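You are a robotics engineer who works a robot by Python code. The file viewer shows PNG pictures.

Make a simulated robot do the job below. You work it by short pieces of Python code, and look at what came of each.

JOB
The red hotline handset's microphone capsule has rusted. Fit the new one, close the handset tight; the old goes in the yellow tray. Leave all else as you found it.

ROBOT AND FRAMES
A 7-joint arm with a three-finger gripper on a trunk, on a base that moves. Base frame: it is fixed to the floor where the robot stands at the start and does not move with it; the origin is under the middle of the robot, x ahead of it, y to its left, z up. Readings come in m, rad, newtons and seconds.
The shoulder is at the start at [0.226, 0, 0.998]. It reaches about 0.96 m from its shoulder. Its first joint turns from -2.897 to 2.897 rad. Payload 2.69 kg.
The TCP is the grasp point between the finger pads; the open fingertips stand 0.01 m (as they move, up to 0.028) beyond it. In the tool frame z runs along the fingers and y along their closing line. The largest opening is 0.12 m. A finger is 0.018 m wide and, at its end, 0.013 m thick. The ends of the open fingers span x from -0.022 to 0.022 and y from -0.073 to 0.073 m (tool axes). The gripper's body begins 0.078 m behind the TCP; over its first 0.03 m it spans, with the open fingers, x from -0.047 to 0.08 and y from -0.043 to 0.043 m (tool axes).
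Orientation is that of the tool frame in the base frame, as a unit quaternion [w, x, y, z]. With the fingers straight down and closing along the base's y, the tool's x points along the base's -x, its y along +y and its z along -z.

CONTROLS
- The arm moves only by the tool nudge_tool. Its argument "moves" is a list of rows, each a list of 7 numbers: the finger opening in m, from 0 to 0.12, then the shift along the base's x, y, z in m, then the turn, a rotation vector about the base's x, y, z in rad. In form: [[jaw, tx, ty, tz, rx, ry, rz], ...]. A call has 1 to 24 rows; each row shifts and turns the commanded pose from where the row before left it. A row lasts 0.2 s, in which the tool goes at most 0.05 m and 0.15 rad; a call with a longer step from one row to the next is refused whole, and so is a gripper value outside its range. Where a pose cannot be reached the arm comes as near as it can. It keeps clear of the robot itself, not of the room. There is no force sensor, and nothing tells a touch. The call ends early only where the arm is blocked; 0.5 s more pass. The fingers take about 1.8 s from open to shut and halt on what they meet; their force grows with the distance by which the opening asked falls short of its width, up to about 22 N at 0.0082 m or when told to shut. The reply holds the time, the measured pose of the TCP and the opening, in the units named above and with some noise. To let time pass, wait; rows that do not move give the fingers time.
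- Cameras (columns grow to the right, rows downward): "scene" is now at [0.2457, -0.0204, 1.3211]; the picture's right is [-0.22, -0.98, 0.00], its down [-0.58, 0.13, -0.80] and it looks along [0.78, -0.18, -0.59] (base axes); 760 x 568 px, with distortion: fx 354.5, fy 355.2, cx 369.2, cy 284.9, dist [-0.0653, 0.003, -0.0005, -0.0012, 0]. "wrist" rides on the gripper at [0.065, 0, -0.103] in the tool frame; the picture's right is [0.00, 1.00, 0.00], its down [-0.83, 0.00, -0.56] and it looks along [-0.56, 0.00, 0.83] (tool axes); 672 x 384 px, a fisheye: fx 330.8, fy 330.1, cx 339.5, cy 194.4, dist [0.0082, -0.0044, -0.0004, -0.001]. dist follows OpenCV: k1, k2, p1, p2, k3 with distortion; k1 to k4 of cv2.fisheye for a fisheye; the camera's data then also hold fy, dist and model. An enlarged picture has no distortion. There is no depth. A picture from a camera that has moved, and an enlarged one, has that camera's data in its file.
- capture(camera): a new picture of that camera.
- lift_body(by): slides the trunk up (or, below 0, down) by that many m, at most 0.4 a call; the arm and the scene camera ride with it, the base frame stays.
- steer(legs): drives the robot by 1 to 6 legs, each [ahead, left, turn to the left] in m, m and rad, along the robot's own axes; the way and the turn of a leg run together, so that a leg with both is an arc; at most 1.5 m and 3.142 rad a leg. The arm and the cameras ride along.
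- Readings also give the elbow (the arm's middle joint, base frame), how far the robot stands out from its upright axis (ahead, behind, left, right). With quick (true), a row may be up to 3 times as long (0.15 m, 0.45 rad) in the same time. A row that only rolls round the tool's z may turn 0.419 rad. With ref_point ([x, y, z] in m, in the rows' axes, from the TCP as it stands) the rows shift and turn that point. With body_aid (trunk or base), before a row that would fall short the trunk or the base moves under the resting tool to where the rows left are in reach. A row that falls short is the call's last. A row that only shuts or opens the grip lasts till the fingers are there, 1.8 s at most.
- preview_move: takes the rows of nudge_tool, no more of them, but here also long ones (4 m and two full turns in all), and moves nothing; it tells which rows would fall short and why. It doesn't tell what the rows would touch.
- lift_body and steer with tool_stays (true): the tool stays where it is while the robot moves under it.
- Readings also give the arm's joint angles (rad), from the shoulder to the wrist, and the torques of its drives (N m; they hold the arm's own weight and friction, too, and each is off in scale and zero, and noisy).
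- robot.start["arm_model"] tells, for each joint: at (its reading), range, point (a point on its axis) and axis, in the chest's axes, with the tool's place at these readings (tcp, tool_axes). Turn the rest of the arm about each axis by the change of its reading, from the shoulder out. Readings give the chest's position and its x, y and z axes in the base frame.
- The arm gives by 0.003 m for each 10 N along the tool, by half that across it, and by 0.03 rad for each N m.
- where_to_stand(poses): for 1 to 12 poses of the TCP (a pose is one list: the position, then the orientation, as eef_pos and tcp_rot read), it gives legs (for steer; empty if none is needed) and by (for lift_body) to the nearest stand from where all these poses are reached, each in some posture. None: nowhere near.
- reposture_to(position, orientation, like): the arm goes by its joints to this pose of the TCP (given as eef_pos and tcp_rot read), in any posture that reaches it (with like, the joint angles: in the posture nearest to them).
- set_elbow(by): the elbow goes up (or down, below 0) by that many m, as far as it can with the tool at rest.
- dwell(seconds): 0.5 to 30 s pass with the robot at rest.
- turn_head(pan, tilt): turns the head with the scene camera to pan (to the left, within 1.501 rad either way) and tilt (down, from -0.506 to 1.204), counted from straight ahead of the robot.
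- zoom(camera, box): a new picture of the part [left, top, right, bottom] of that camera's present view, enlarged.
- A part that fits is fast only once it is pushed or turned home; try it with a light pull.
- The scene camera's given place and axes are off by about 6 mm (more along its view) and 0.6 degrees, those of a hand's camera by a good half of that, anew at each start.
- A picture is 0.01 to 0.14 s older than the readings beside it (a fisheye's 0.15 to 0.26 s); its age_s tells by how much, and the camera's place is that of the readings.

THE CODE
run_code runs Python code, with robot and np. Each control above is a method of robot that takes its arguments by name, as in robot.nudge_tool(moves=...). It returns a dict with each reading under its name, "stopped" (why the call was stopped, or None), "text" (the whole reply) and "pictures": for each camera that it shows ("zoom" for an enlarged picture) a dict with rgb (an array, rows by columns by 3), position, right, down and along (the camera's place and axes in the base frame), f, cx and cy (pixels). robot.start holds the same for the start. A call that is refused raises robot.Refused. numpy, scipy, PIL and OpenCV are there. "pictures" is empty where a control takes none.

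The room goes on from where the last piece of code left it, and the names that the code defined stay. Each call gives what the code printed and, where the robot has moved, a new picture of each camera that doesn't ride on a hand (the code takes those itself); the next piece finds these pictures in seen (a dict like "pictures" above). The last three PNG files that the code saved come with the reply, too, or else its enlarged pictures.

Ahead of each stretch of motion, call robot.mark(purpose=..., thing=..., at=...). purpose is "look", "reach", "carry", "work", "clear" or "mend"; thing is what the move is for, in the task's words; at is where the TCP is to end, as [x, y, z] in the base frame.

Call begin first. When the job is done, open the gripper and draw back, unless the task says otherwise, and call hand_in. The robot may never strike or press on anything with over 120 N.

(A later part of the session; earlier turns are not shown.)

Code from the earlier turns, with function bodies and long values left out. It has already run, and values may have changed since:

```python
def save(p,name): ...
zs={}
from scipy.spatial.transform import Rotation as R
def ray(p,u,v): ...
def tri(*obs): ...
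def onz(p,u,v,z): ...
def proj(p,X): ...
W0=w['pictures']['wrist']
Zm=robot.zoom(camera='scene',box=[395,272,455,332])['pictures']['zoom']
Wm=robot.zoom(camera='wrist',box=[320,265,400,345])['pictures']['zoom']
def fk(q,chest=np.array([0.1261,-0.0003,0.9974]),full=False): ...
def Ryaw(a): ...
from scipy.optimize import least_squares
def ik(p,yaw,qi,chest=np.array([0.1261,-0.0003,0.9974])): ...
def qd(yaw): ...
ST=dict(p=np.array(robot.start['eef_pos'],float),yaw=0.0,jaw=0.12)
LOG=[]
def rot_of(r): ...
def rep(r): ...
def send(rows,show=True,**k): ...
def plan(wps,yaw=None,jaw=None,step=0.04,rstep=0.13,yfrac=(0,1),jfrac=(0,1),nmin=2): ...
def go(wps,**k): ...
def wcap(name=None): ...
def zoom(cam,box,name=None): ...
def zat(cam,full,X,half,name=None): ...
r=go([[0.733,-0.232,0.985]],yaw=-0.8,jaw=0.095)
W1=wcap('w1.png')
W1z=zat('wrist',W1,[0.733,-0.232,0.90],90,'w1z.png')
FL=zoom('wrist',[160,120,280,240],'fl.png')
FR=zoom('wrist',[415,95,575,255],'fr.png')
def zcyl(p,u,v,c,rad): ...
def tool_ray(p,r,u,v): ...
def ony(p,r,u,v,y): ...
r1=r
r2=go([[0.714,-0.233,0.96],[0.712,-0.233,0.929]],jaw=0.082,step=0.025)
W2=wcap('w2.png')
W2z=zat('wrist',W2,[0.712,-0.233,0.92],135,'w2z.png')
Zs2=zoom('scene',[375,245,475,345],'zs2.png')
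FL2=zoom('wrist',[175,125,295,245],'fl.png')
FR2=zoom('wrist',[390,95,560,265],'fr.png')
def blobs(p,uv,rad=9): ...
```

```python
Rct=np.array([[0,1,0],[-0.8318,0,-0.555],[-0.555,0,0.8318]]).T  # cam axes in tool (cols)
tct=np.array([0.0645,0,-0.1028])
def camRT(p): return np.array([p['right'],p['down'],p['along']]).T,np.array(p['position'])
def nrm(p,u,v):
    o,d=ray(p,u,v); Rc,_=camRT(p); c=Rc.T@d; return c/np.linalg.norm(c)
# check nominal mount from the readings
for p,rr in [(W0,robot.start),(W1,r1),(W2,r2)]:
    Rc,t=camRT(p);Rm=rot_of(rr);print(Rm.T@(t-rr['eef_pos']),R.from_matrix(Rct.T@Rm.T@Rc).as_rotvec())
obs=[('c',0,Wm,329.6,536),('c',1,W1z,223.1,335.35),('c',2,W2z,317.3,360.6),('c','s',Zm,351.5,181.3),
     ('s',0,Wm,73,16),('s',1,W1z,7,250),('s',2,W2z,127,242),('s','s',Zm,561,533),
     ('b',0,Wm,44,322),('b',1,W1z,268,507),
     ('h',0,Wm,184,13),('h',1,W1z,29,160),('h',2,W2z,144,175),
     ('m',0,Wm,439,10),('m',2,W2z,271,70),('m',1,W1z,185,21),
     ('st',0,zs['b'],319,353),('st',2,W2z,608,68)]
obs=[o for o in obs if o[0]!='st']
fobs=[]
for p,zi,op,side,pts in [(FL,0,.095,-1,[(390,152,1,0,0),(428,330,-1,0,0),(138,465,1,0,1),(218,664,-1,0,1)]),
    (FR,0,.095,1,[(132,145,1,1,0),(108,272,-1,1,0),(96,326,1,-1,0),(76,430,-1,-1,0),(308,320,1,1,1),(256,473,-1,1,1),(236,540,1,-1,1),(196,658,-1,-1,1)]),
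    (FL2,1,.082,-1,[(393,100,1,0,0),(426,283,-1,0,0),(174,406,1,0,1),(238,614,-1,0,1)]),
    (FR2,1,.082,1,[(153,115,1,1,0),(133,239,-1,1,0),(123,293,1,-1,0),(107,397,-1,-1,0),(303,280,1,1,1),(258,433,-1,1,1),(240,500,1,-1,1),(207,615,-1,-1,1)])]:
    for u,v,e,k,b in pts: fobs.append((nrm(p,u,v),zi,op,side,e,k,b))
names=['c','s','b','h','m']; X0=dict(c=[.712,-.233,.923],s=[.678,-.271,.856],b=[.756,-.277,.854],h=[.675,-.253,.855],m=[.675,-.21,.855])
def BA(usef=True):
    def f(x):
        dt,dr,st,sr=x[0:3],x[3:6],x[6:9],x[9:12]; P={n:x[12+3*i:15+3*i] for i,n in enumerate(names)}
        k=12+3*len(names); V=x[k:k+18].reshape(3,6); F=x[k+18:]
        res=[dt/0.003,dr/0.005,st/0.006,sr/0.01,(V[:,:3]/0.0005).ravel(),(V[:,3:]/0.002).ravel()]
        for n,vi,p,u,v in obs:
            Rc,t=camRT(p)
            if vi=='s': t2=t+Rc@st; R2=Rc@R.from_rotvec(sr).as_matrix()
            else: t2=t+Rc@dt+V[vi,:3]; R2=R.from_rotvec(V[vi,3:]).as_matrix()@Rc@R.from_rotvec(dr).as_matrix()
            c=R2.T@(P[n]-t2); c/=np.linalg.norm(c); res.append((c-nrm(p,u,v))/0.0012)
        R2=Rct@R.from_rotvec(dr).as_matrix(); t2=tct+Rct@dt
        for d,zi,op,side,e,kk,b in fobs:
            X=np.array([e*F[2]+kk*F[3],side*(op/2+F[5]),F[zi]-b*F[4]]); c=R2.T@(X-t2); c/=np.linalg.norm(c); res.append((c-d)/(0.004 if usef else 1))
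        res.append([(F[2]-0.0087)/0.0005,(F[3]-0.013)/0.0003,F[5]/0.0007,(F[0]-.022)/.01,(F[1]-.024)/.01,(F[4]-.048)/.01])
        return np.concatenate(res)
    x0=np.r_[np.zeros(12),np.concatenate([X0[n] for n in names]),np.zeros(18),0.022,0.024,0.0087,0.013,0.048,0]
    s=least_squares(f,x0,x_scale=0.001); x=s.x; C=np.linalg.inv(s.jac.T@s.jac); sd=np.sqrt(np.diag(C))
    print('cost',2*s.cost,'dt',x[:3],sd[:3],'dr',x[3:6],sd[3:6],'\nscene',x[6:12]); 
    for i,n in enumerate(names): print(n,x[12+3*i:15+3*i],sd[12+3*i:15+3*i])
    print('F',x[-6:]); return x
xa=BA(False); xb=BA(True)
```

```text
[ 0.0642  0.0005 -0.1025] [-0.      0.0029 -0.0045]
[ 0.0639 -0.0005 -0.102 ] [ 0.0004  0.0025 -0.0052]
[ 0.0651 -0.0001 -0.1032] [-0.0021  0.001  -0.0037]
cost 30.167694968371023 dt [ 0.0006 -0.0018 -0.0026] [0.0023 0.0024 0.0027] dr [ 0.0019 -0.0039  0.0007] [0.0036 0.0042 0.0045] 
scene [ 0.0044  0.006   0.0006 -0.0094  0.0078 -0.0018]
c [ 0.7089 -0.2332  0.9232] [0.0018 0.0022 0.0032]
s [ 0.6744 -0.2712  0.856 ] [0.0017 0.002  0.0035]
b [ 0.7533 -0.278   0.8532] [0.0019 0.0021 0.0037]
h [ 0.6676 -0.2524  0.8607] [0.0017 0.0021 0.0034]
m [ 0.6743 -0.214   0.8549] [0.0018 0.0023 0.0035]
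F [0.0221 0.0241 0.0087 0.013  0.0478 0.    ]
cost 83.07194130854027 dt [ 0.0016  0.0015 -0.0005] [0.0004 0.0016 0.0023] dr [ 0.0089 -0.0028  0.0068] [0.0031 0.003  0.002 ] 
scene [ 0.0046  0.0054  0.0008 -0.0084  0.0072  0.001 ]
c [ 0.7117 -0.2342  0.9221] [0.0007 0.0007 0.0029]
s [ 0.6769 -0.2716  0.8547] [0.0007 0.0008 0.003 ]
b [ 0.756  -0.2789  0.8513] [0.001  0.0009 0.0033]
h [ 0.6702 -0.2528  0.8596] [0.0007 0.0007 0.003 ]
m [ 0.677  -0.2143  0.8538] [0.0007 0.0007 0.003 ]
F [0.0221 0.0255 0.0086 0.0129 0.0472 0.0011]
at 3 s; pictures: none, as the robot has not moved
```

```python
CAL_t=xb[:3].copy(); CAL_r=xb[3:6].copy(); SC_t=xb[6:9].copy(); SC_r=xb[9:12].copy()
def cal(p,scene=False):
    Rc,t=camRT(p); dt,dr=(SC_t,SC_r) if scene else (CAL_t,CAL_r)
    R2=Rc@R.from_rotvec(dr).as_matrix(); q=dict(p); q.update(position=t+Rc@dt,right=R2[:,0],down=R2[:,1],along=R2[:,2]); return q
AXC=np.array([0.7117,-0.2342])
robot.mark(purpose='reach',thing='mouthpiece cap of the handset',at=[0.7117,-0.234,0.9275])
send([[0.07,-0.0003,-0.001,-0.0015,0,0,0],[0.0,0,0,0,0,0,0]])
r3=LOG[-1][1]
W3=wcap(); BOX=[240,80,430,270]; G0=zoom('wrist',BOX,'g0.png')
robot.mark(purpose='work',thing='unscrew the mouthpiece cap',at=[0.7117,-0.234,0.928])
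r4=send([[0,0,0,0,0,0,0.08],[0,0,0,0.0001,0,0,0.14],[0,0,0,0.0001,0,0,0.14],[0,0,0,0.0001,0,0,0.14],[0,0,0,0,0,0,0.3]])
G1=zoom('wrist',BOX,'g1.png'); Zs4=zoom('scene',[375,245,475,345],'zs4.png')
```

```text
t 4.8 pos [0.7122, -0.2341, 0.9276] err mm [ 0.5 -0.1  0.1] yaw -0.8 roterr [ 0.     0.    -0.001] grip 0.0573 stop None
   q [-0.354, 1.812, 1.388, 1.548, 1.33, 1.754, 2.704] tau [-0.05, 17.48, -9.13, -1.84, 0.15, -0.05, -0.04] chest z 0.998
t 6.1 pos [0.7126, -0.234, 0.9278] err mm [ 0.9  0.  -0. ] yaw 0.0 roterr [ 0.    -0.002 -0.002] grip 0.0573 stop None
   q [-0.361, 1.864, 1.44, 1.546, 1.279, 1.703, 1.92] tau [-0.05, 17.42, -8.99, -1.98, -0.04, 0.04, -0.03] chest z 0.9981
at 6 s; pictures: scene, g0.png, g1.png, zs4.png
```

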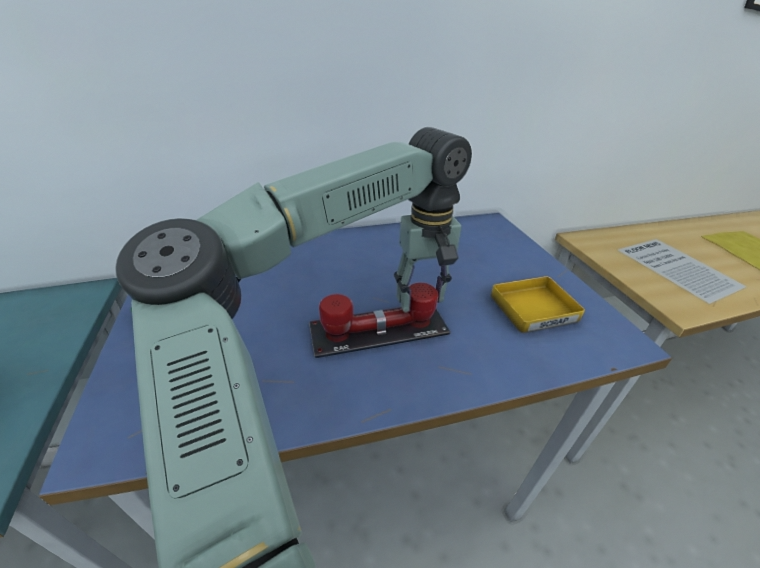

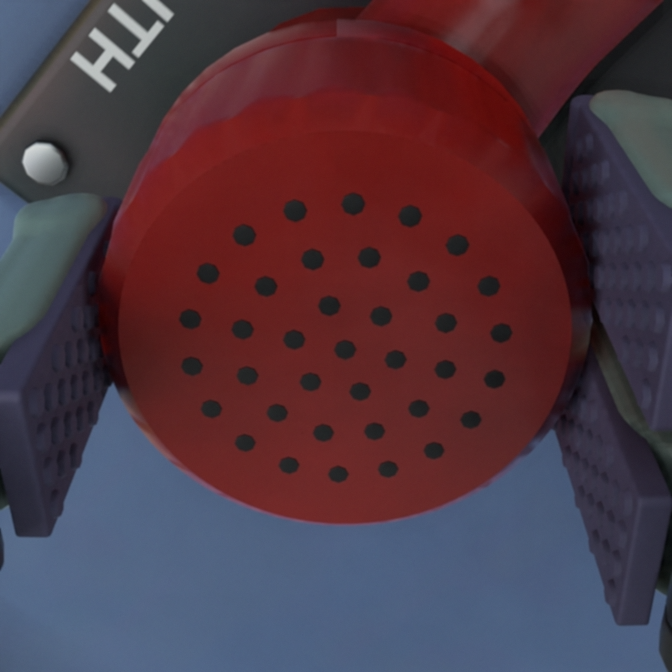

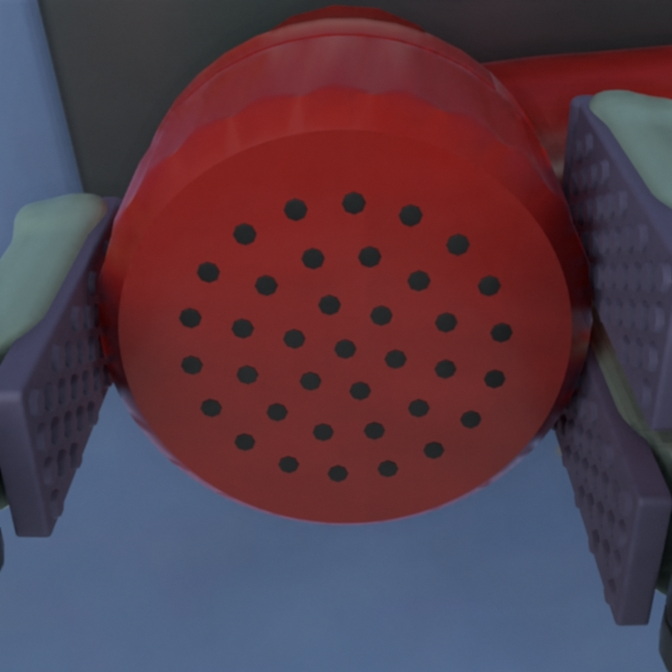

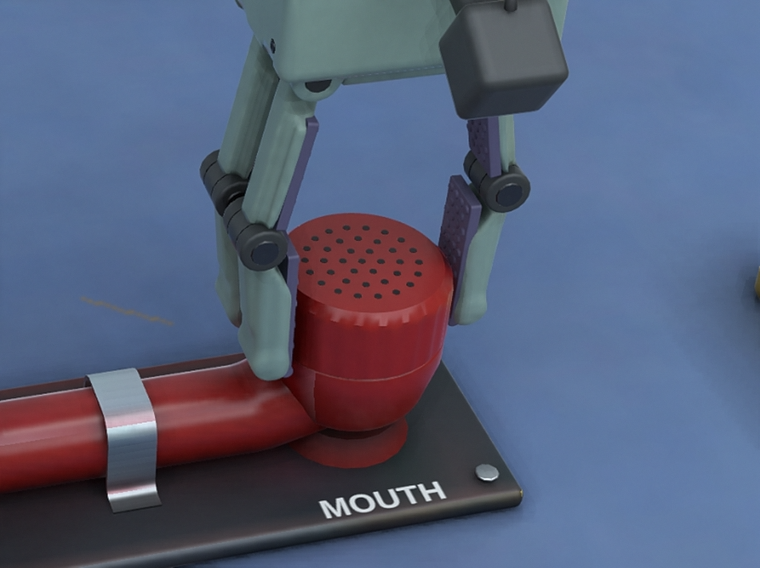

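```python
from scipy import ndimage as ndi
def holes(p,amin=20,amax=900):
    im=p['rgb'].astype(float); red=im[...,0]-im[...,1]
    m=red>35; lab,n=ndi.label(ndi.binary_fill_holes(m)&~m); out=[]
    for i in range(1,n+1):
        mm=lab==i; a=mm.sum()
        if amin<a<amax and im[mm].mean()<75:
            y,x=ndi.center_of_mass(mm); out.append((x,y,a))
    return np.array(out)
for p in [G0,G1,Zs2,Zs4]:
    h=holes(p); print(len(h),h[:,2].min(),h[:,2].max())
# hole pattern on the cap (world, at the tight start state)
h=holes(G0); Pw=np.array([onz(cal(G0),u,v,0.922)[:2] for u,v,_ in h]); cc=Pw[np.argmin(np.linalg.norm(Pw-Pw.mean(0),axis=1))]
PAT=Pw-cc; print(cc,np.sort(np.round(np.linalg.norm(PAT,axis=1)*1000,1)))
def chole(p,guess):
    h=holes(p); i=np.argmin(np.linalg.norm(h[:,:2]-guess,axis=1)); return h[i,:2]
print(chole(Zs2,[362,262]),chole(Zs4,[362,262]),chole(G0,[345,349]),chole(G1,[345,349]))
def twist(total,pitch,jaw=0.0,rs=0.36,show=True):
    n=int(np.ceil(abs(total)/rs))+1; wv=np.ones(n); 
    if n>2: wv[0]=wv[-1]=0.5
    a=total*wv/wv.sum(); rows=np.c_[np.full(n,jaw),np.zeros((n,2)),a*pitch/(2*np.pi),np.zeros((n,2)),a]
    try: return send(rows,show=show)
    except robot.Refused as e:
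        print('refused',e); return send(rows,show=show,quick=True)
r5=twist(2.3,0.003)
G2=zoom('wrist',BOX,'g2.png'); Zs5=zoom('scene',[375,245,475,345],'zs5.png')
print(chole(G2,[345,349]))
```

```text
39 189.0 373.0
38 33.0 353.0
37 21.0 29.0
37 22.0 34.0
[ 0.7125 -0.2331] [ 0.   6.   6.   6.   6.   6.   6.  12.  12.  12.  12.  12.  12.  12.
 12.  12.  12.1 12.1 12.1 18.  18.  18.  18.  18.  18.  18.1 18.1 18.1
 18.1 18.1 18.1 18.1 18.1 18.1 18.1 18.1 18.1 34.1 36.4]
[361.5 261.5] [361.36 260.48] [344.6698 349.5016] [344.7609 348.771 ]
t 8.1 pos [0.712, -0.232, 0.9288] err mm [ 0.3  2.  -0.1] yaw 2.3 roterr [0.002 0.004 0.001] grip 0.0573 stop None
   q [-0.368, 1.944, 1.518, 1.543, 1.197, 1.634, -0.358] tau [1.88, 18.17, -10.6, -3.71, 0.2, -1.22, -0.07] chest z 0.9981
[344.6882 349.8333]
at 8 s; pictures: scene, g2.png, zs5.png
```

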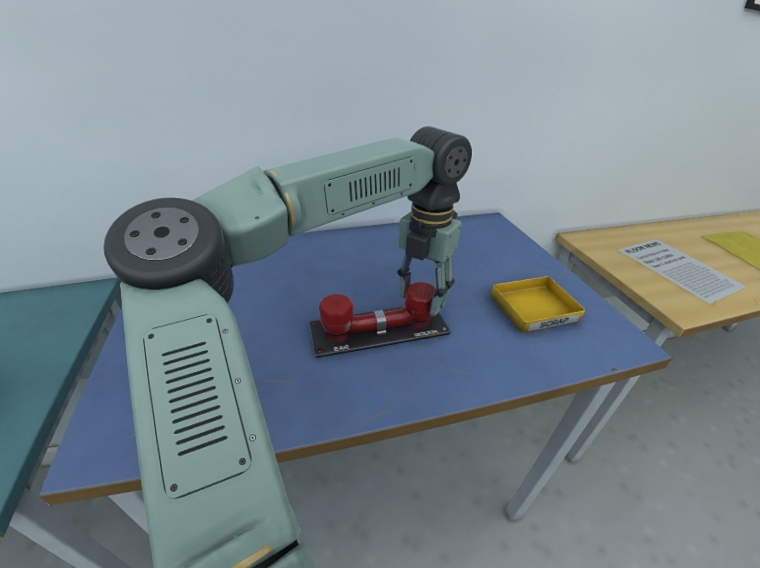

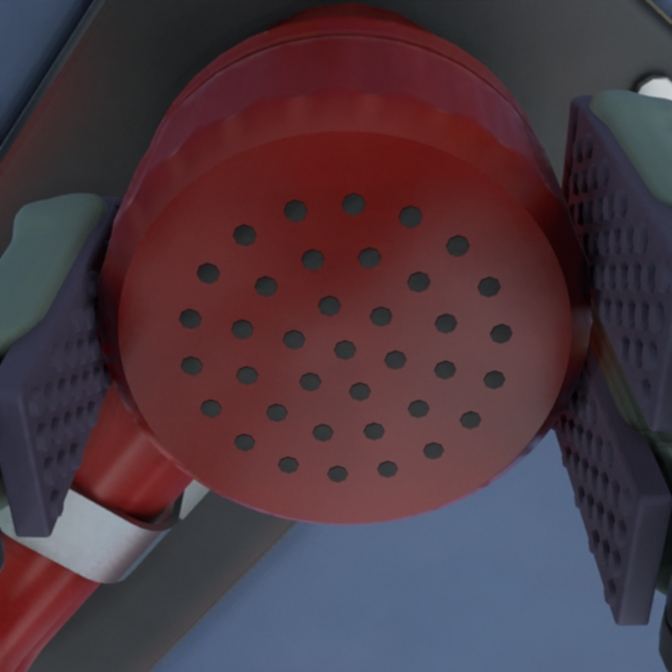

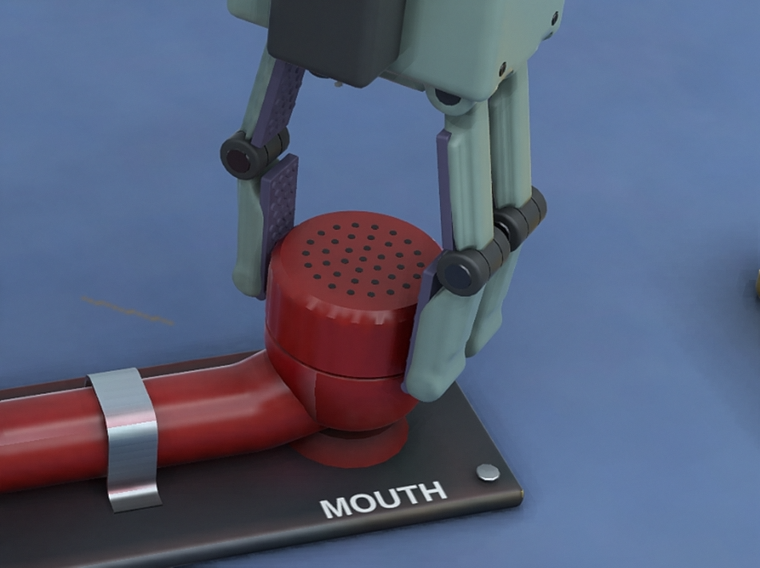

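```python
def fitpat(p,guess_c,z,scene=False,a0=None):
    h=holes(p,amin=12); q=cal(p,scene); P=np.array([onz(q,u,v,z)[:2] for u,v,_ in h]); 
    c=P[np.argmin(np.linalg.norm(h[:,:2]-guess_c,axis=1))]; return P,c
PAT=PAT[np.linalg.norm(PAT,axis=1)<0.02]
print(chole(Zs5,[361,258]))
AXC=np.array([0.7121,-0.2331])
def twist(total,pitch,jaw=0.0,rs=0.36,show=True,xy=None,dz=0):
    n=int(np.ceil(abs(total)/rs))+1; wv=np.ones(n); 
    if n>2: wv[0]=wv[-1]=0.5
    wv/=wv.sum(); a=total*wv; d=np.zeros(2) if xy is None else np.array(xy)-ST['p'][:2]
    rows=np.c_[np.full(n,jaw),np.outer(wv,d),a*pitch/(2*np.pi)+dz*wv,np.zeros((n,2)),a]
    try: return send(rows,show=show)
    except robot.Refused as e:
        print('refused',e); return send(rows,show=show,quick=True)
r6=twist(2.5,0.003,xy=AXC,dz=0.0008)
G3=zoom('wrist',BOX,'g3.png'); Zs6=zoom('scene',[375,245,475,345],'zs6.png')
print(chole(G3,[345,349]),chole(Zs6,[361,255]))
```

```text
[362.6    258.5429]
t 10.1 pos [0.7112, -0.2337, 0.9301] err mm [-0.9 -0.6 -0.8] yaw 4.8 roterr [ 0.001  0.001 -0.001] grip 0.0573 stop None
   q [-0.37, 1.972, 1.545, 1.545, 1.168, 1.606, -2.847] tau [-0.09, 19.07, -10.41, -4.29, 0.53, -0.67, -0.07] chest z 0.9984
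[344.2719 348.4312] [362.  257.5]
at 10 s; pictures: scene, g3.png, zs6.png
```

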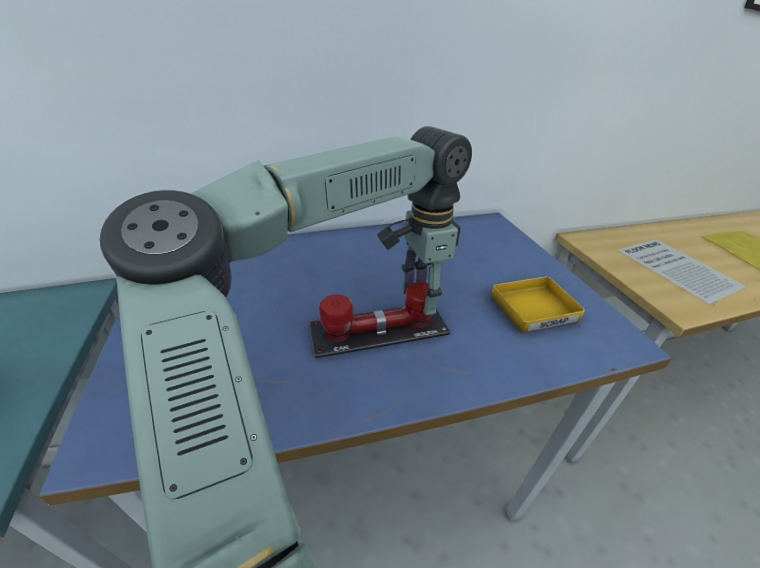

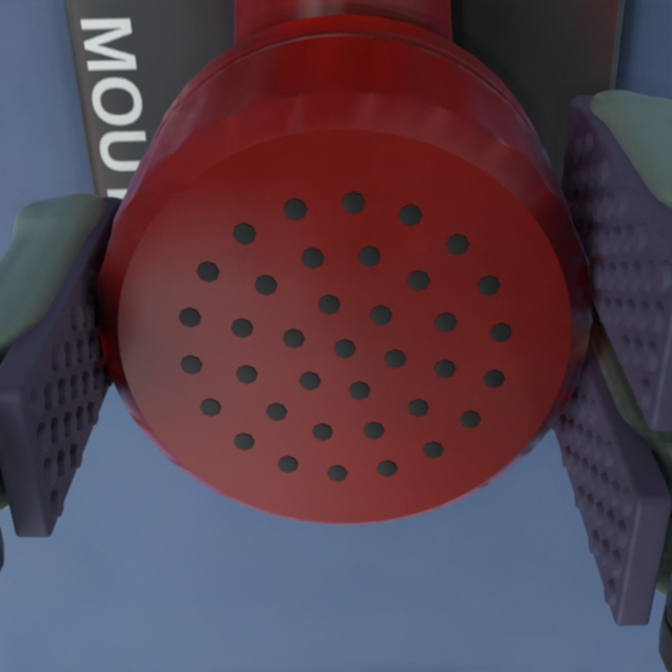

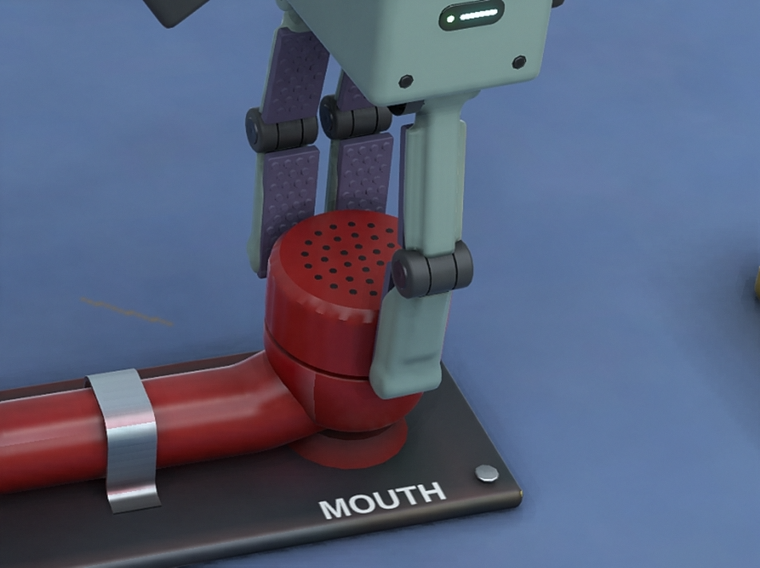

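```python
def screwpix(p,g=(487,472)):
    im=p['rgb'].astype(float).mean(2); u,v=g; s=im[v-14:v+15,u-16:u+17]; wg=np.clip(s-90,0,None); yy,xx=np.mgrid[-14:15,-16:17]
    return np.array([u+(wg*xx).sum()/wg.sum(),v+(wg*yy).sum()/wg.sum()])
def darkpix(p,g,rad=4):
    return np.array(blobs(p,g,rad))
pp=proj(cal(Zs2,True),[*AXC,0.923])-proj(cal(Zs2,True),[*AXC,0.922]); print('px per mm',pp,Zs2['f'])
for p,g,a in [(Zs2,(362,262),0),(Zs4,(361,260),.8),(Zs5,(362,258),3.1),(Zs6,(362,257),5.6)]:
    c_=darkpix(p,g); s_=screwpix(p); print(a,c_,s_,c_-s_,p['position'])
Zs6b=zoom('scene',[400,280,444,324],'zs6b.png')
```

```text
px per mm [ 0.2889 -2.466 ] 2003.1
0 [361.4612 261.5862] [488.0571 474.0704] [-126.5959 -212.4841] [ 0.2455 -0.0204  1.321 ]
0.8 [361.4954 260.6253] [487.971  473.9544] [-126.4756 -213.3292] [ 0.2457 -0.0203  1.3209]
3.1 [362.6092 258.6153] [488.6189 473.8359] [-126.0097 -215.2206] [ 0.2458 -0.0201  1.3209]
5.6 [361.7035 257.5444] [487.7157 474.5892] [-126.0123 -217.0448] [ 0.2458 -0.0204  1.3212]
at 10 s; pictures: zs6b.png
```

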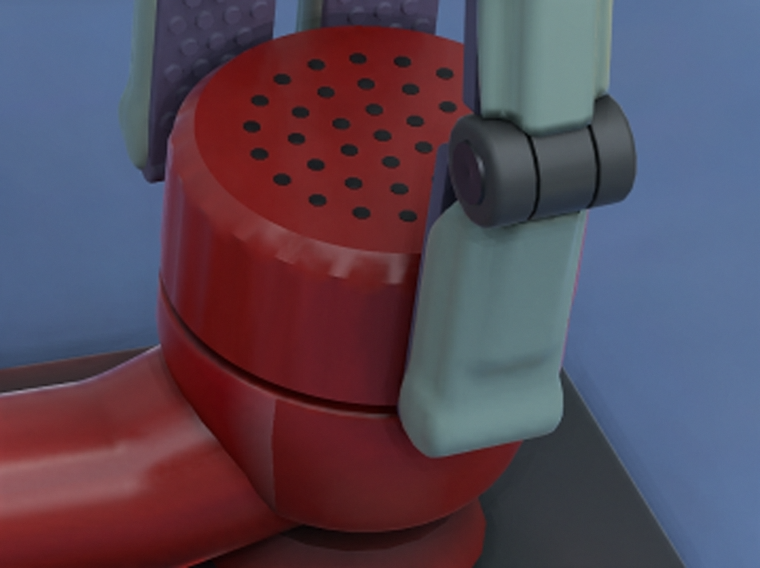

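```python
PITCH=0.002
def rise(name=None):
    p=zoom('scene',[375,245,475,345],name); s_=screwpix(p)
    h=holes(p,amin=12,amax=60)
    # vertical shift of the hole pattern that fits best
    return p,s_,h
def rewind(to_yaw,z,jaw=0.074):
    tot=to_yaw-ST['yaw']; n=int(np.ceil(abs(tot)/0.41))+1; wv=np.ones(n); wv[0]=wv[-1]=0.5; wv/=wv.sum()
    d=np.r_[AXC,z]-ST['p']
    rows=[[jaw,0,0,0,0,0,0]]+[[jaw,*(d*w_),0,0,tot*w_] for w_ in wv]+[[0,0,0,0,0,0,0]]
    return send(rows)
robot.mark(purpose='work',thing='unscrew the mouthpiece cap',at=[0.7121,-0.2331,0.932])
r7=rewind(-0.8,0.9293)
G4=zoom('wrist',BOX,'g4.png'); print(chole(G4,[345,349]))
r8=twist(2.8,PITCH,dz=0.0018)
G5=zoom('wrist',BOX,'g5.png'); Zs8=zoom('scene',[375,245,475,345],'zs8.png')
print(chole(G5,[345,349]))
c_=chole(Zs8,[362,255]); print(c_,c_-screwpix(Zs8))
```

```text
t 15.2 pos [0.7128, -0.2345, 0.9311] err mm [ 0.7 -1.4  1.8] yaw -0.8 roterr [-0.004  0.002 -0.004] grip 0.0577 stop None
   q [-0.346, 1.784, 1.354, 1.541, 1.356, 1.785, 2.705] tau [-0.43, 18.24, -8.89, -1.71, 0.35, 0.25, -0.1] chest z 0.9981
[340.6977 343.9486]
t 17.4 pos [0.7106, -0.2323, 0.9323] err mm [-1.5  0.8  0.3] yaw 2.0 roterr [0.001 0.002 0.001] grip 0.0571 stop None
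   q [-0.372, 1.953, 1.524, 1.546, 1.19, 1.627, -0.056] tau [0.22, 18.44, -10.42, -4.32, 0.43, -0.86, -0.02] chest z 0.9977
[341.1871 344.911 ]
[361.9062 257.125 ] [-125.533  -219.1295]
at 17 s; pictures: scene, g4.png, g5.png, zs8.png
```

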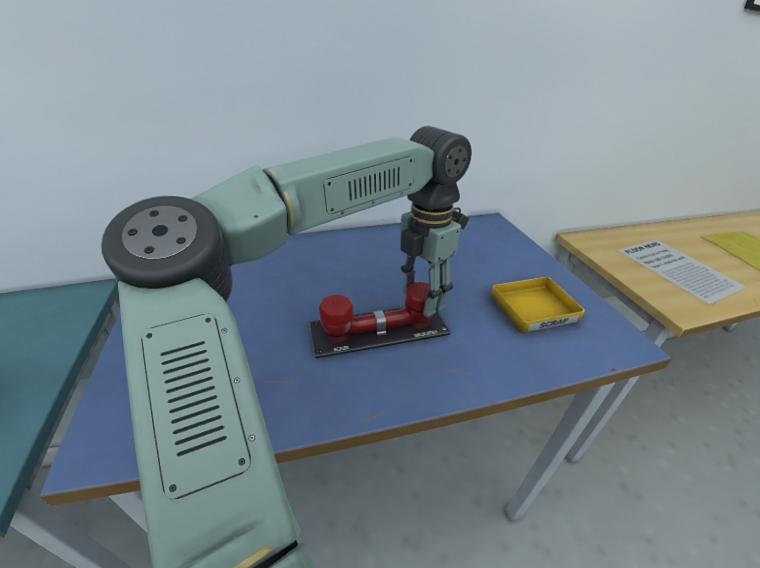

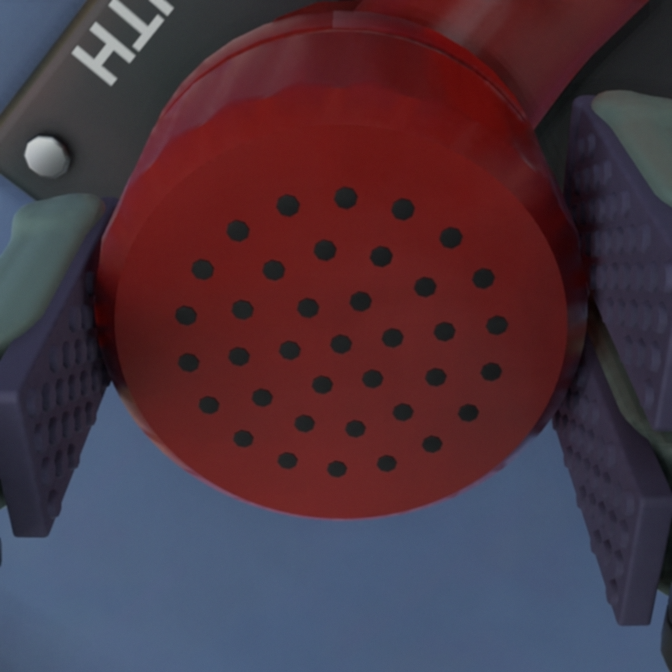

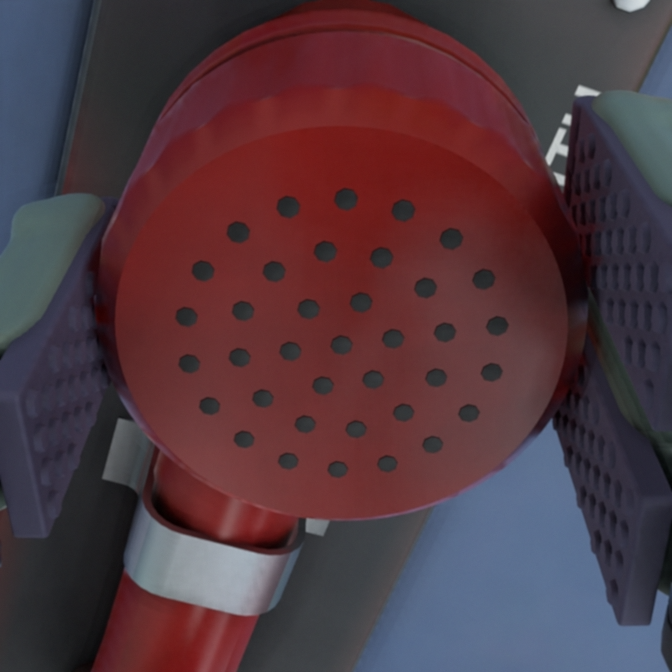

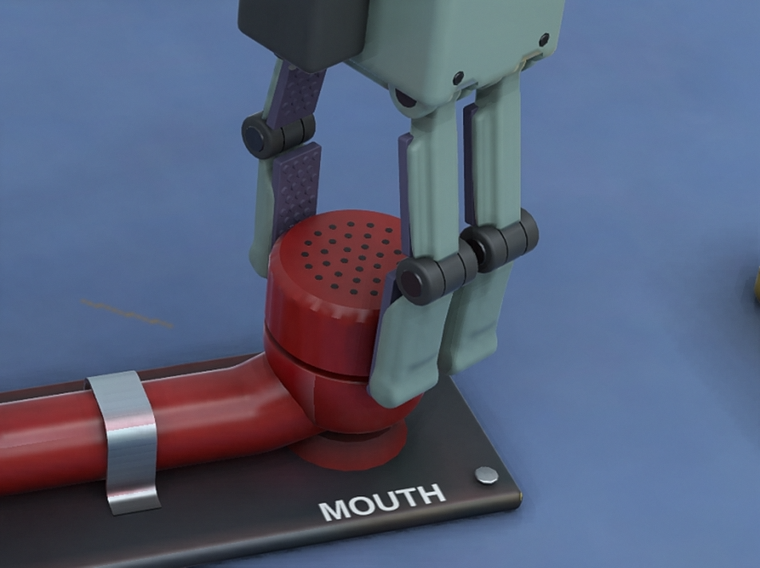

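```python
r9=twist(2.8,PITCH,dz=0.002)
G6=zoom('wrist',BOX,'g6.png'); Zs9=zoom('scene',[375,245,475,345],'zs9.png')
print(chole(G6,[345,349]))
c_=chole(Zs9,[362,253]); print(c_,c_-screwpix(Zs9))
```

```text
t 19.6 pos [0.7116, -0.2351, 0.9331] err mm [-0.5 -2.  -1.8] yaw 4.8 roterr [ 0.001  0.007 -0.004] grip 0.0571 stop None
   q [-0.368, 2.011, 1.58, 1.539, 1.127, 1.58, -2.826] tau [-2.27, 19.21, -11.27, -5.09, 0.66, 0.1, -0.09] chest z 0.9989
[340.4574 344.3028]
[361.9231 254.1923] [-125.385  -221.5295]
at 20 s; pictures: scene, g6.png, zs9.png
```

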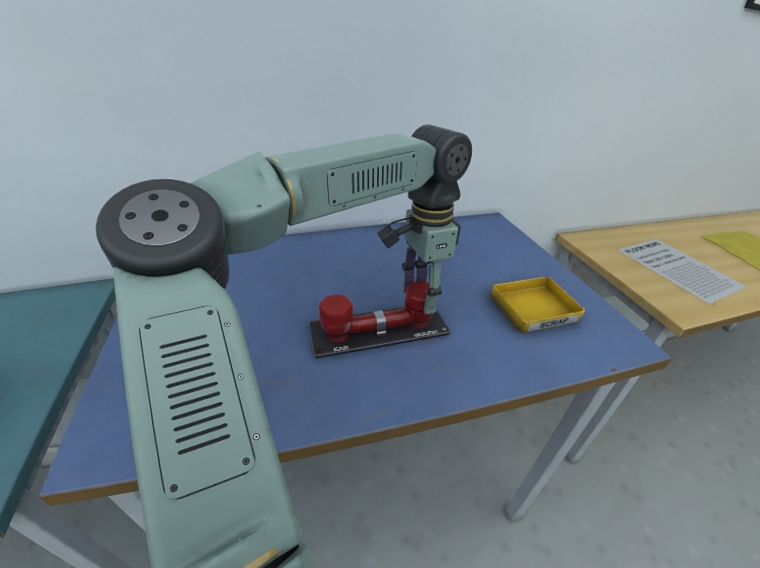

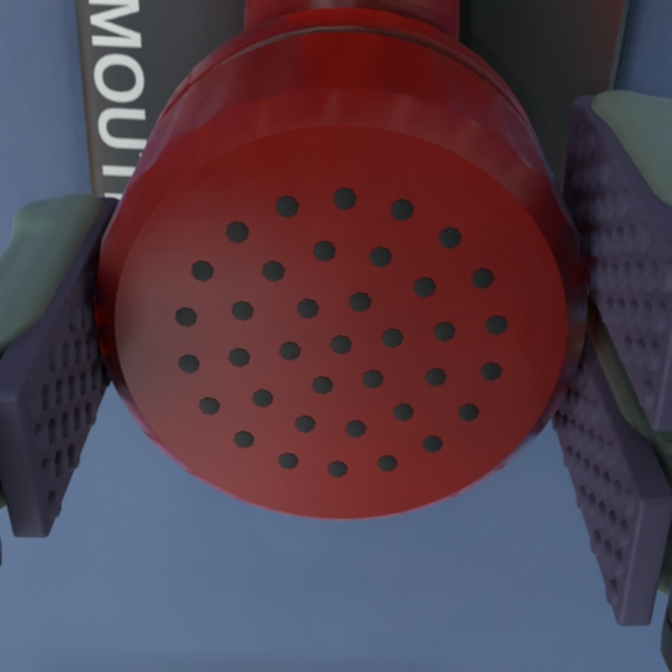

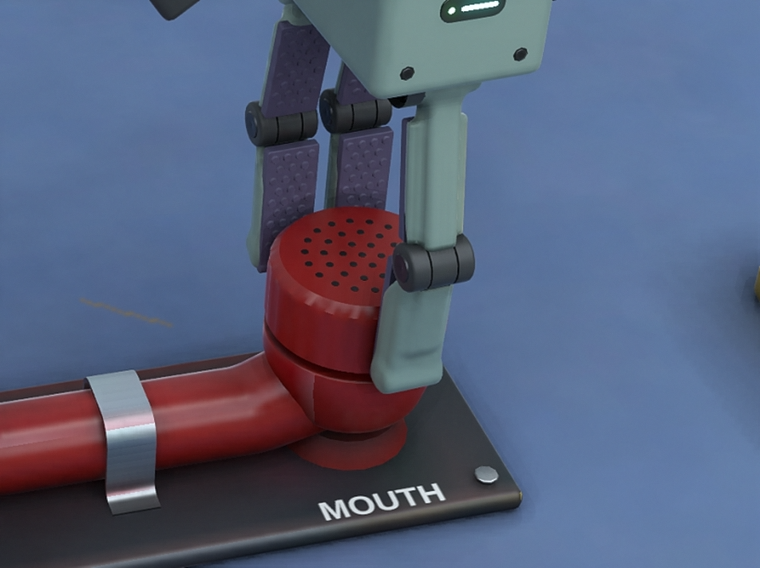

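```python
# fit the axis and the cap's offset in the hand from the readings while gripped
D=[(s['yaw'],np.array(r_['eef_pos'][:2])) for s,r_ in LOG if r_['grip_width']<0.06]
A=[];b=[]
for y,p in D:
    c_,s_=np.cos(y),np.sin(y); A+= [[1,0,c_,-s_],[0,1,s_,c_]]; b+=list(p)
sol=np.linalg.lstsq(np.array(A),np.array(b),rcond=None)[0]; print(sol,(np.array(A)@sol-b)*1000)
AXC=sol[:2].copy(); OFF=sol[2:].copy()
def orb(y,off=None):
    off=OFF if off is None else off
    c_,s_=np.cos(y),np.sin(y); return AXC+np.array([c_*off[0]-s_*off[1],s_*off[0]+c_*off[1]])
def twist(total,pitch=PITCH,jaw=0.0,rs=0.38,show=True,dz=0,ease=True):
    n=int(np.ceil(abs(total)/rs))+(1 if ease else 0); wv=np.ones(n)
    if n>2 and ease: wv[0]=wv[-1]=0.5
    wv/=wv.sum(); a=total*wv; ys=ST['yaw']+np.cumsum(a); XY=np.vstack([ST['p'][:2]]+[orb(y) for y in ys])
    rows=np.c_[np.full(n,jaw),np.diff(XY,axis=0),a*pitch/(2*np.pi)+dz*wv,np.zeros((n,2)),a]
    try: return send(rows,show=show)
    except robot.Refused as e:
        print('refused',e); return send(rows,show=show,quick=True)
def rewind(to_yaw,z,jaw=0.074):
    tot=to_yaw-ST['yaw']; n=int(np.ceil(abs(tot)/0.41))+1; wv=np.ones(n); wv[0]=wv[-1]=0.5; wv/=wv.sum()
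    d=np.r_[orb(to_yaw),z]-ST['p']
    rows=[[jaw,0,0,0,0,0,0]]+[[jaw,*(d*w_),0,0,tot*w_] for w_ in wv]+[[0,0,0,0,0,0,0]]
    return send(rows)
def caprise(guess,name=None):
    p=zoom('scene',[375,245,475,345],name); c_=chole(p,guess); d=c_-screwpix(p); return (-212.48-d[1])/2.466,d,p
r10=rewind(-0.8,0.9310)
G7=zoom('wrist',BOX); print(chole(G7,[345,349]))
zerr=r10['eef_pos'][2]-ST['p'][2]
r11=twist(2.0,dz=0.0018+max(0,zerr))
print(caprise([362,252],'zs11.png')[:2], 'thread would give',(11.2+2.0)*2.06/6.283)
G8=zoom('wrist',BOX,'g8.png'); print(chole(G8,[345,349]))
```

```text
[ 0.7117 -0.2333  0.0011 -0.0003] [ 0.0415 -0.233   0.2002  0.3574 -0.7903 -0.2996  0.2859 -0.7462 -0.5585
  0.167   0.9354  0.1007 -0.1141  0.6538]
t 24.7 pos [0.713, -0.2352, 0.9326] err mm [ 0.8 -0.9  1.6] yaw -0.8 roterr [-0.001 -0.002 -0.006] grip 0.0571 stop None
   q [-0.346, 1.796, 1.365, 1.541, 1.347, 1.775, 2.707] tau [-0.07, 17.38, -9.52, -1.39, 0.08, -0.05, 0.0] chest z 0.9991
[344.7231 338.3974]
t 26.5 pos [0.7125, -0.2324, 0.9323] err mm [ 0.1  0.  -2.7] yaw 1.2 roterr [0.004 0.001 0.003] grip 0.0571 stop None
   q [-0.37, 1.957, 1.522, 1.539, 1.187, 1.63, 0.749] tau [1.21, 19.54, -12.03, -4.05, -0.15, -0.93, -0.09] chest z 0.9974
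(np.float64(4.477303406972331), array([-124.9939, -223.521 ])) thread would give 4.327868852459016
[344.9444 338.4477]
at 27 s; pictures: scene, zs11.png, g8.png
```

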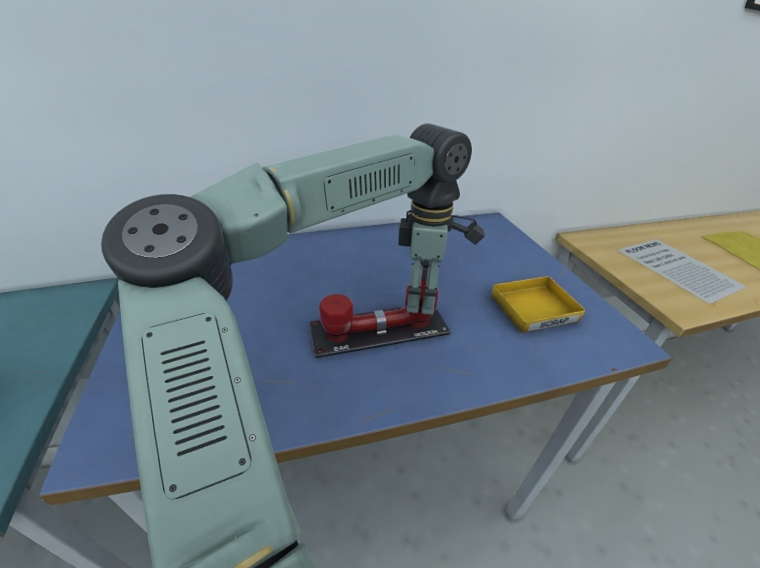

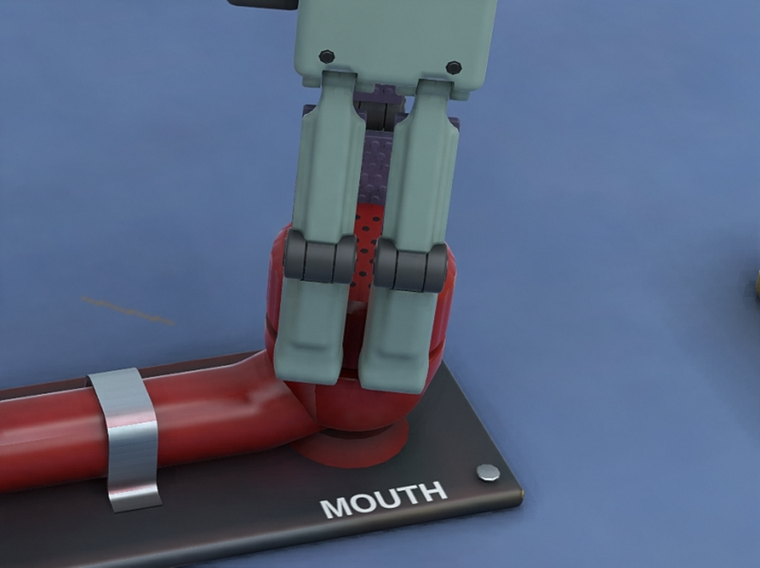

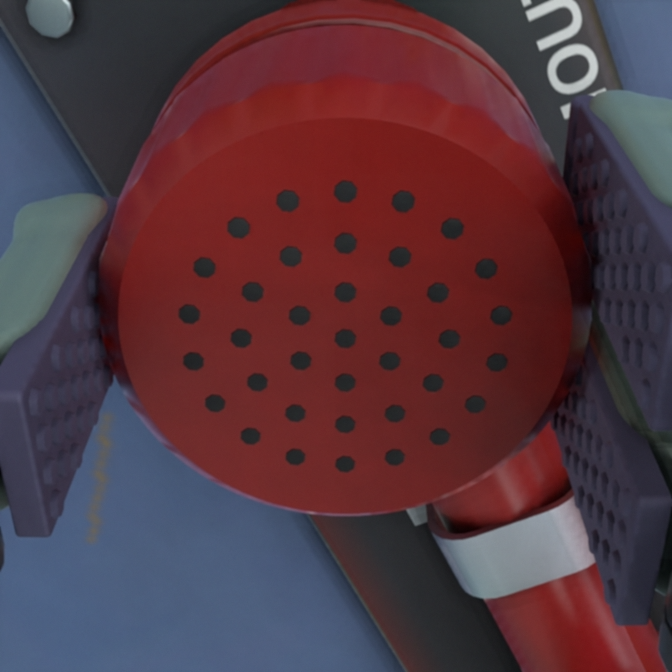

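```python
TURN=13.2
for k in range(2):
    rr=twist(1.8); TURN+=1.8
    ez=rr['eef_pos'][2]-ST['p'][2]
    print('turn',TURN,'ez',ez)
    if ez>-0.0011: break
print(caprise([362,249],'zs12.png')[:2], 'thread would give',TURN*2.06/6.283)
G9=zoom('wrist',BOX,'g9.png'); print(chole(G9,[345,340]))
```

```text
t 28.2 pos [0.711, -0.234, 0.9333] err mm [ 0.3 -1.1 -2.3] yaw 3.0 roterr [0.003 0.008 0.004] grip 0.0571 stop None
   q [-0.367, 1.936, 1.499, 1.539, 1.203, 1.656, -1.059] tau [1.61, 19.26, -12.06, -4.36, 0.43, -1.08, -0.08] chest z 0.9977
turn 15.0 ez -0.0023095775674982777
t 29.7 pos [0.7111, -0.2356, 0.9377] err mm [-0.4 -1.2  1.5] yaw 4.8 roterr [ 0.001 -0.001  0.004] grip 0.0571 stop None
   q [-0.368, 2.004, 1.56, 1.536, 1.14, 1.593, -2.838] tau [-0.31, 17.0, -8.95, -3.32, 0.11, -0.07, 0.04] chest z 0.9973
turn 16.8 ez 0.0015174646373709022
(np.float64(3.5599424831262954), array([-124.9296, -221.2588])) thread would give 5.508196721311475
[344.1266 338.3861]
at 30 s; pictures: scene, zs12.png, g9.png
```

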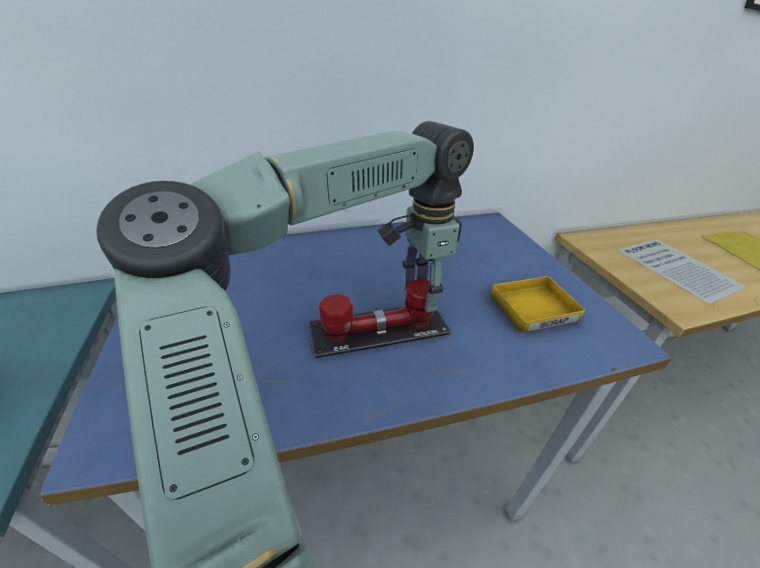

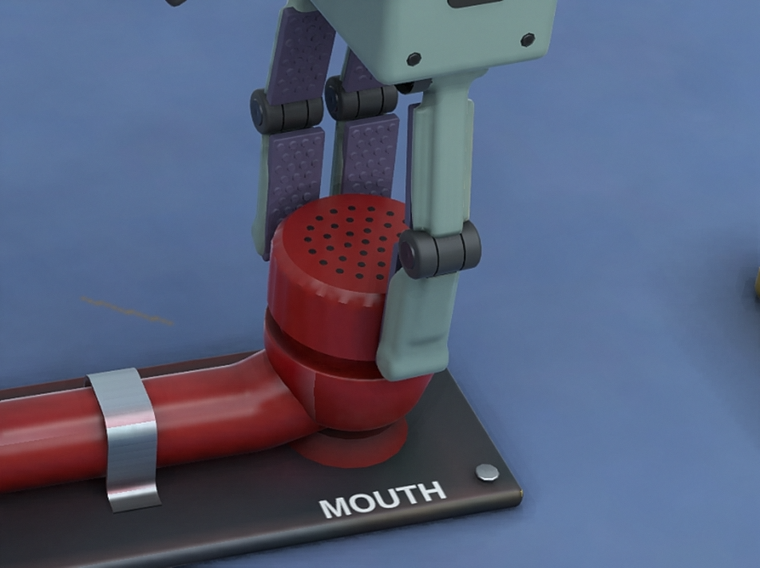

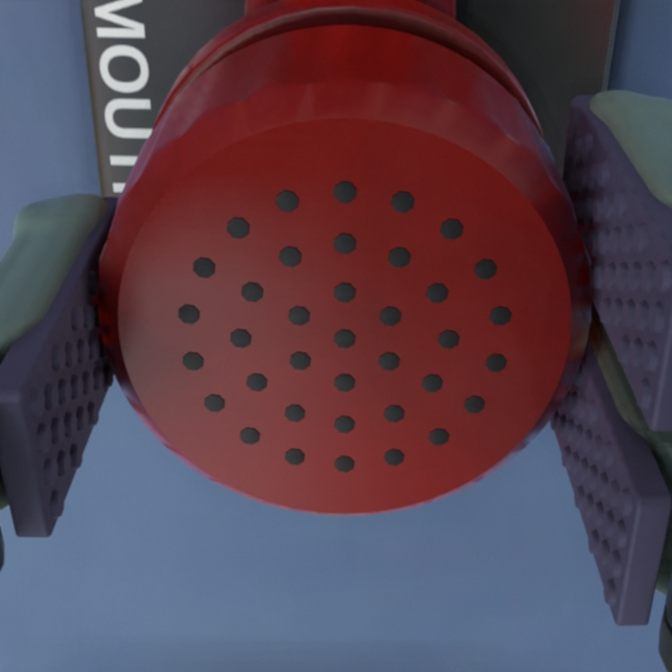

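```python
r12=rr
Zf=zoom('scene',[405,335,485,395],'zf.png')
Wf=wcap('wf.png')
print('scratch back, left end',tri((cal(Wm),650,457),(cal(FR),180,95),(cal(FR2),408,210),(cal(G8),92,542)))
print('scratch back, right end',tri((cal(Wm),522,398),(cal(FR),25,115),(cal(G8),108,412)))
print('scratch back + scene',tri((cal(Wm),650,457),(cal(FR),180,95),(cal(FR2),408,210),(cal(G8),92,542),(cal(Zs2,True),82,298)))
print('scratch front',tri((cal(zs['b']),50,35),(cal(W2),122,30)))
print('screw',tri((cal(Wm),73,16),(cal(W1z),7,250),(cal(W2z),127,242),(cal(G0),44,163),(cal(G4),47,157)))
print('back screw',tri((cal(Wm),92,301),(cal(G8),49,14)))
print('seam',zcyl(cal(Zm,True),340,380,AXC,0.03),zcyl(cal(Wm),325,260,AXC,0.03),zcyl(cal(G0),345,33,AXC,0.03))
print('top', tri((cal(Wm),329.6,536),(cal(W1z),223.1,335.35),(cal(W2z),317.3,360.6),(cal(G0),344.7,349.5)))
```

```text
scratch back, left end (array([ 0.8036, -0.165 ,  0.8477]), [0.0025833820717295905, 0.0032425579166398587, 0.002054352000160259, 0.0030409525297687492])
scratch back, right end (array([ 0.7832, -0.1921,  0.8471]), [0.00200242477944542, 0.0025257840130479214, 0.0008284562093092317])
scratch back + scene (array([ 0.8036, -0.165 ,  0.8477]), [0.0025798354636928206, 0.003251446539586968, 0.0020464803282594676, 0.0030399082453404012, 5.2703979803055123e-05])
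scratch front (array([ 0.5729, -0.2779,  0.8492]), [0.0014909536055963963, 0.0014909536055963894])
screw (array([ 0.6771, -0.2712,  0.8544]), [0.0016184954972782502, 0.0008932084445260678, 0.0019412667666033427, 0.0007652961985780502, 0.00029531650025545273])
back screw (array([ 0.7525, -0.2681,  0.8487]), [0.0005131607237860923, 0.0005131607237862614])
seam [ 0.6833 -0.2237  0.8985] [ 0.6817 -0.2322  0.8967] [ 0.6914 -0.2112  0.9009]
top (array([ 0.712 , -0.2337,  0.9215]), [0.001943579165149254, 0.0008545756795901772, 0.0019760123868419444, 0.000747329664578322])
at 30 s; pictures: zf.png, wf.png
```

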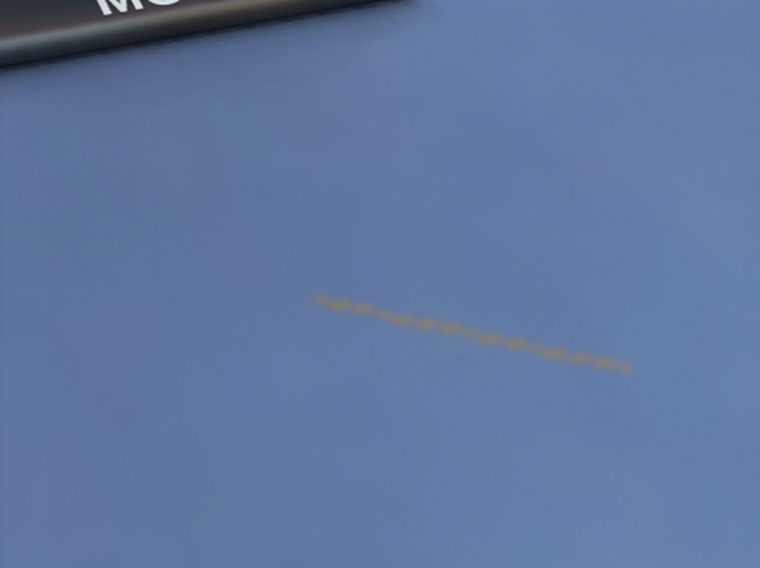

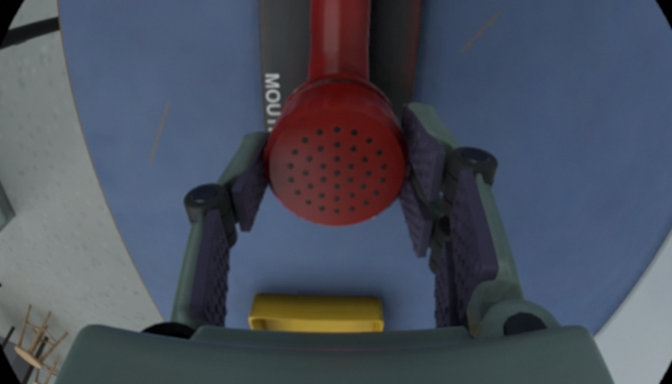

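```python
CAPXY=np.array([0.60,-0.235])
x,y,z=ST['p']
wps=[[x,y,z+0.018],[x-0.002,y,z+0.036],[x-0.04,y,z+0.046],[0.615,-0.235,z+0.015],[0.60,-0.235,0.905],[0.60,-0.235,0.884]]
rows=plan(wps,yaw=3.8,step=0.028,yfrac=(0.15,0.85))
rows=np.vstack([rows,[0,0,0,-0.004,0,0,0],[0,0,0,-0.003,0,0,0]])
print(len(rows),robot.preview_move(moves=rows.tolist())['text'])
robot.mark(purpose='carry',thing='mouthpiece cap, set aside on the table',at=[0.60,-0.235,0.877])
r13=send(rows)
Zc=zoom('scene',[395,275,455,325],'zc.png')
Zd=zoom('scene',[400,300,500,400],'zd.png')
W13=wcap('w13.png')
```

```text
15 every row is in reach
t 33.4 pos [0.599, -0.235, 0.8774] err mm [-1.   0.   0.4] yaw 3.8 roterr [ 0.003  0.003 -0.   ] grip 0.0571 stop None
   q [-0.464, 1.862, 1.449, 1.967, 1.253, 1.569, -2.178] tau [0.06, 14.51, -9.21, -2.99, 0.19, -0.05, -0.05] chest z 0.9967
at 33 s; pictures: scene, zc.png, zd.png, w13.png
```

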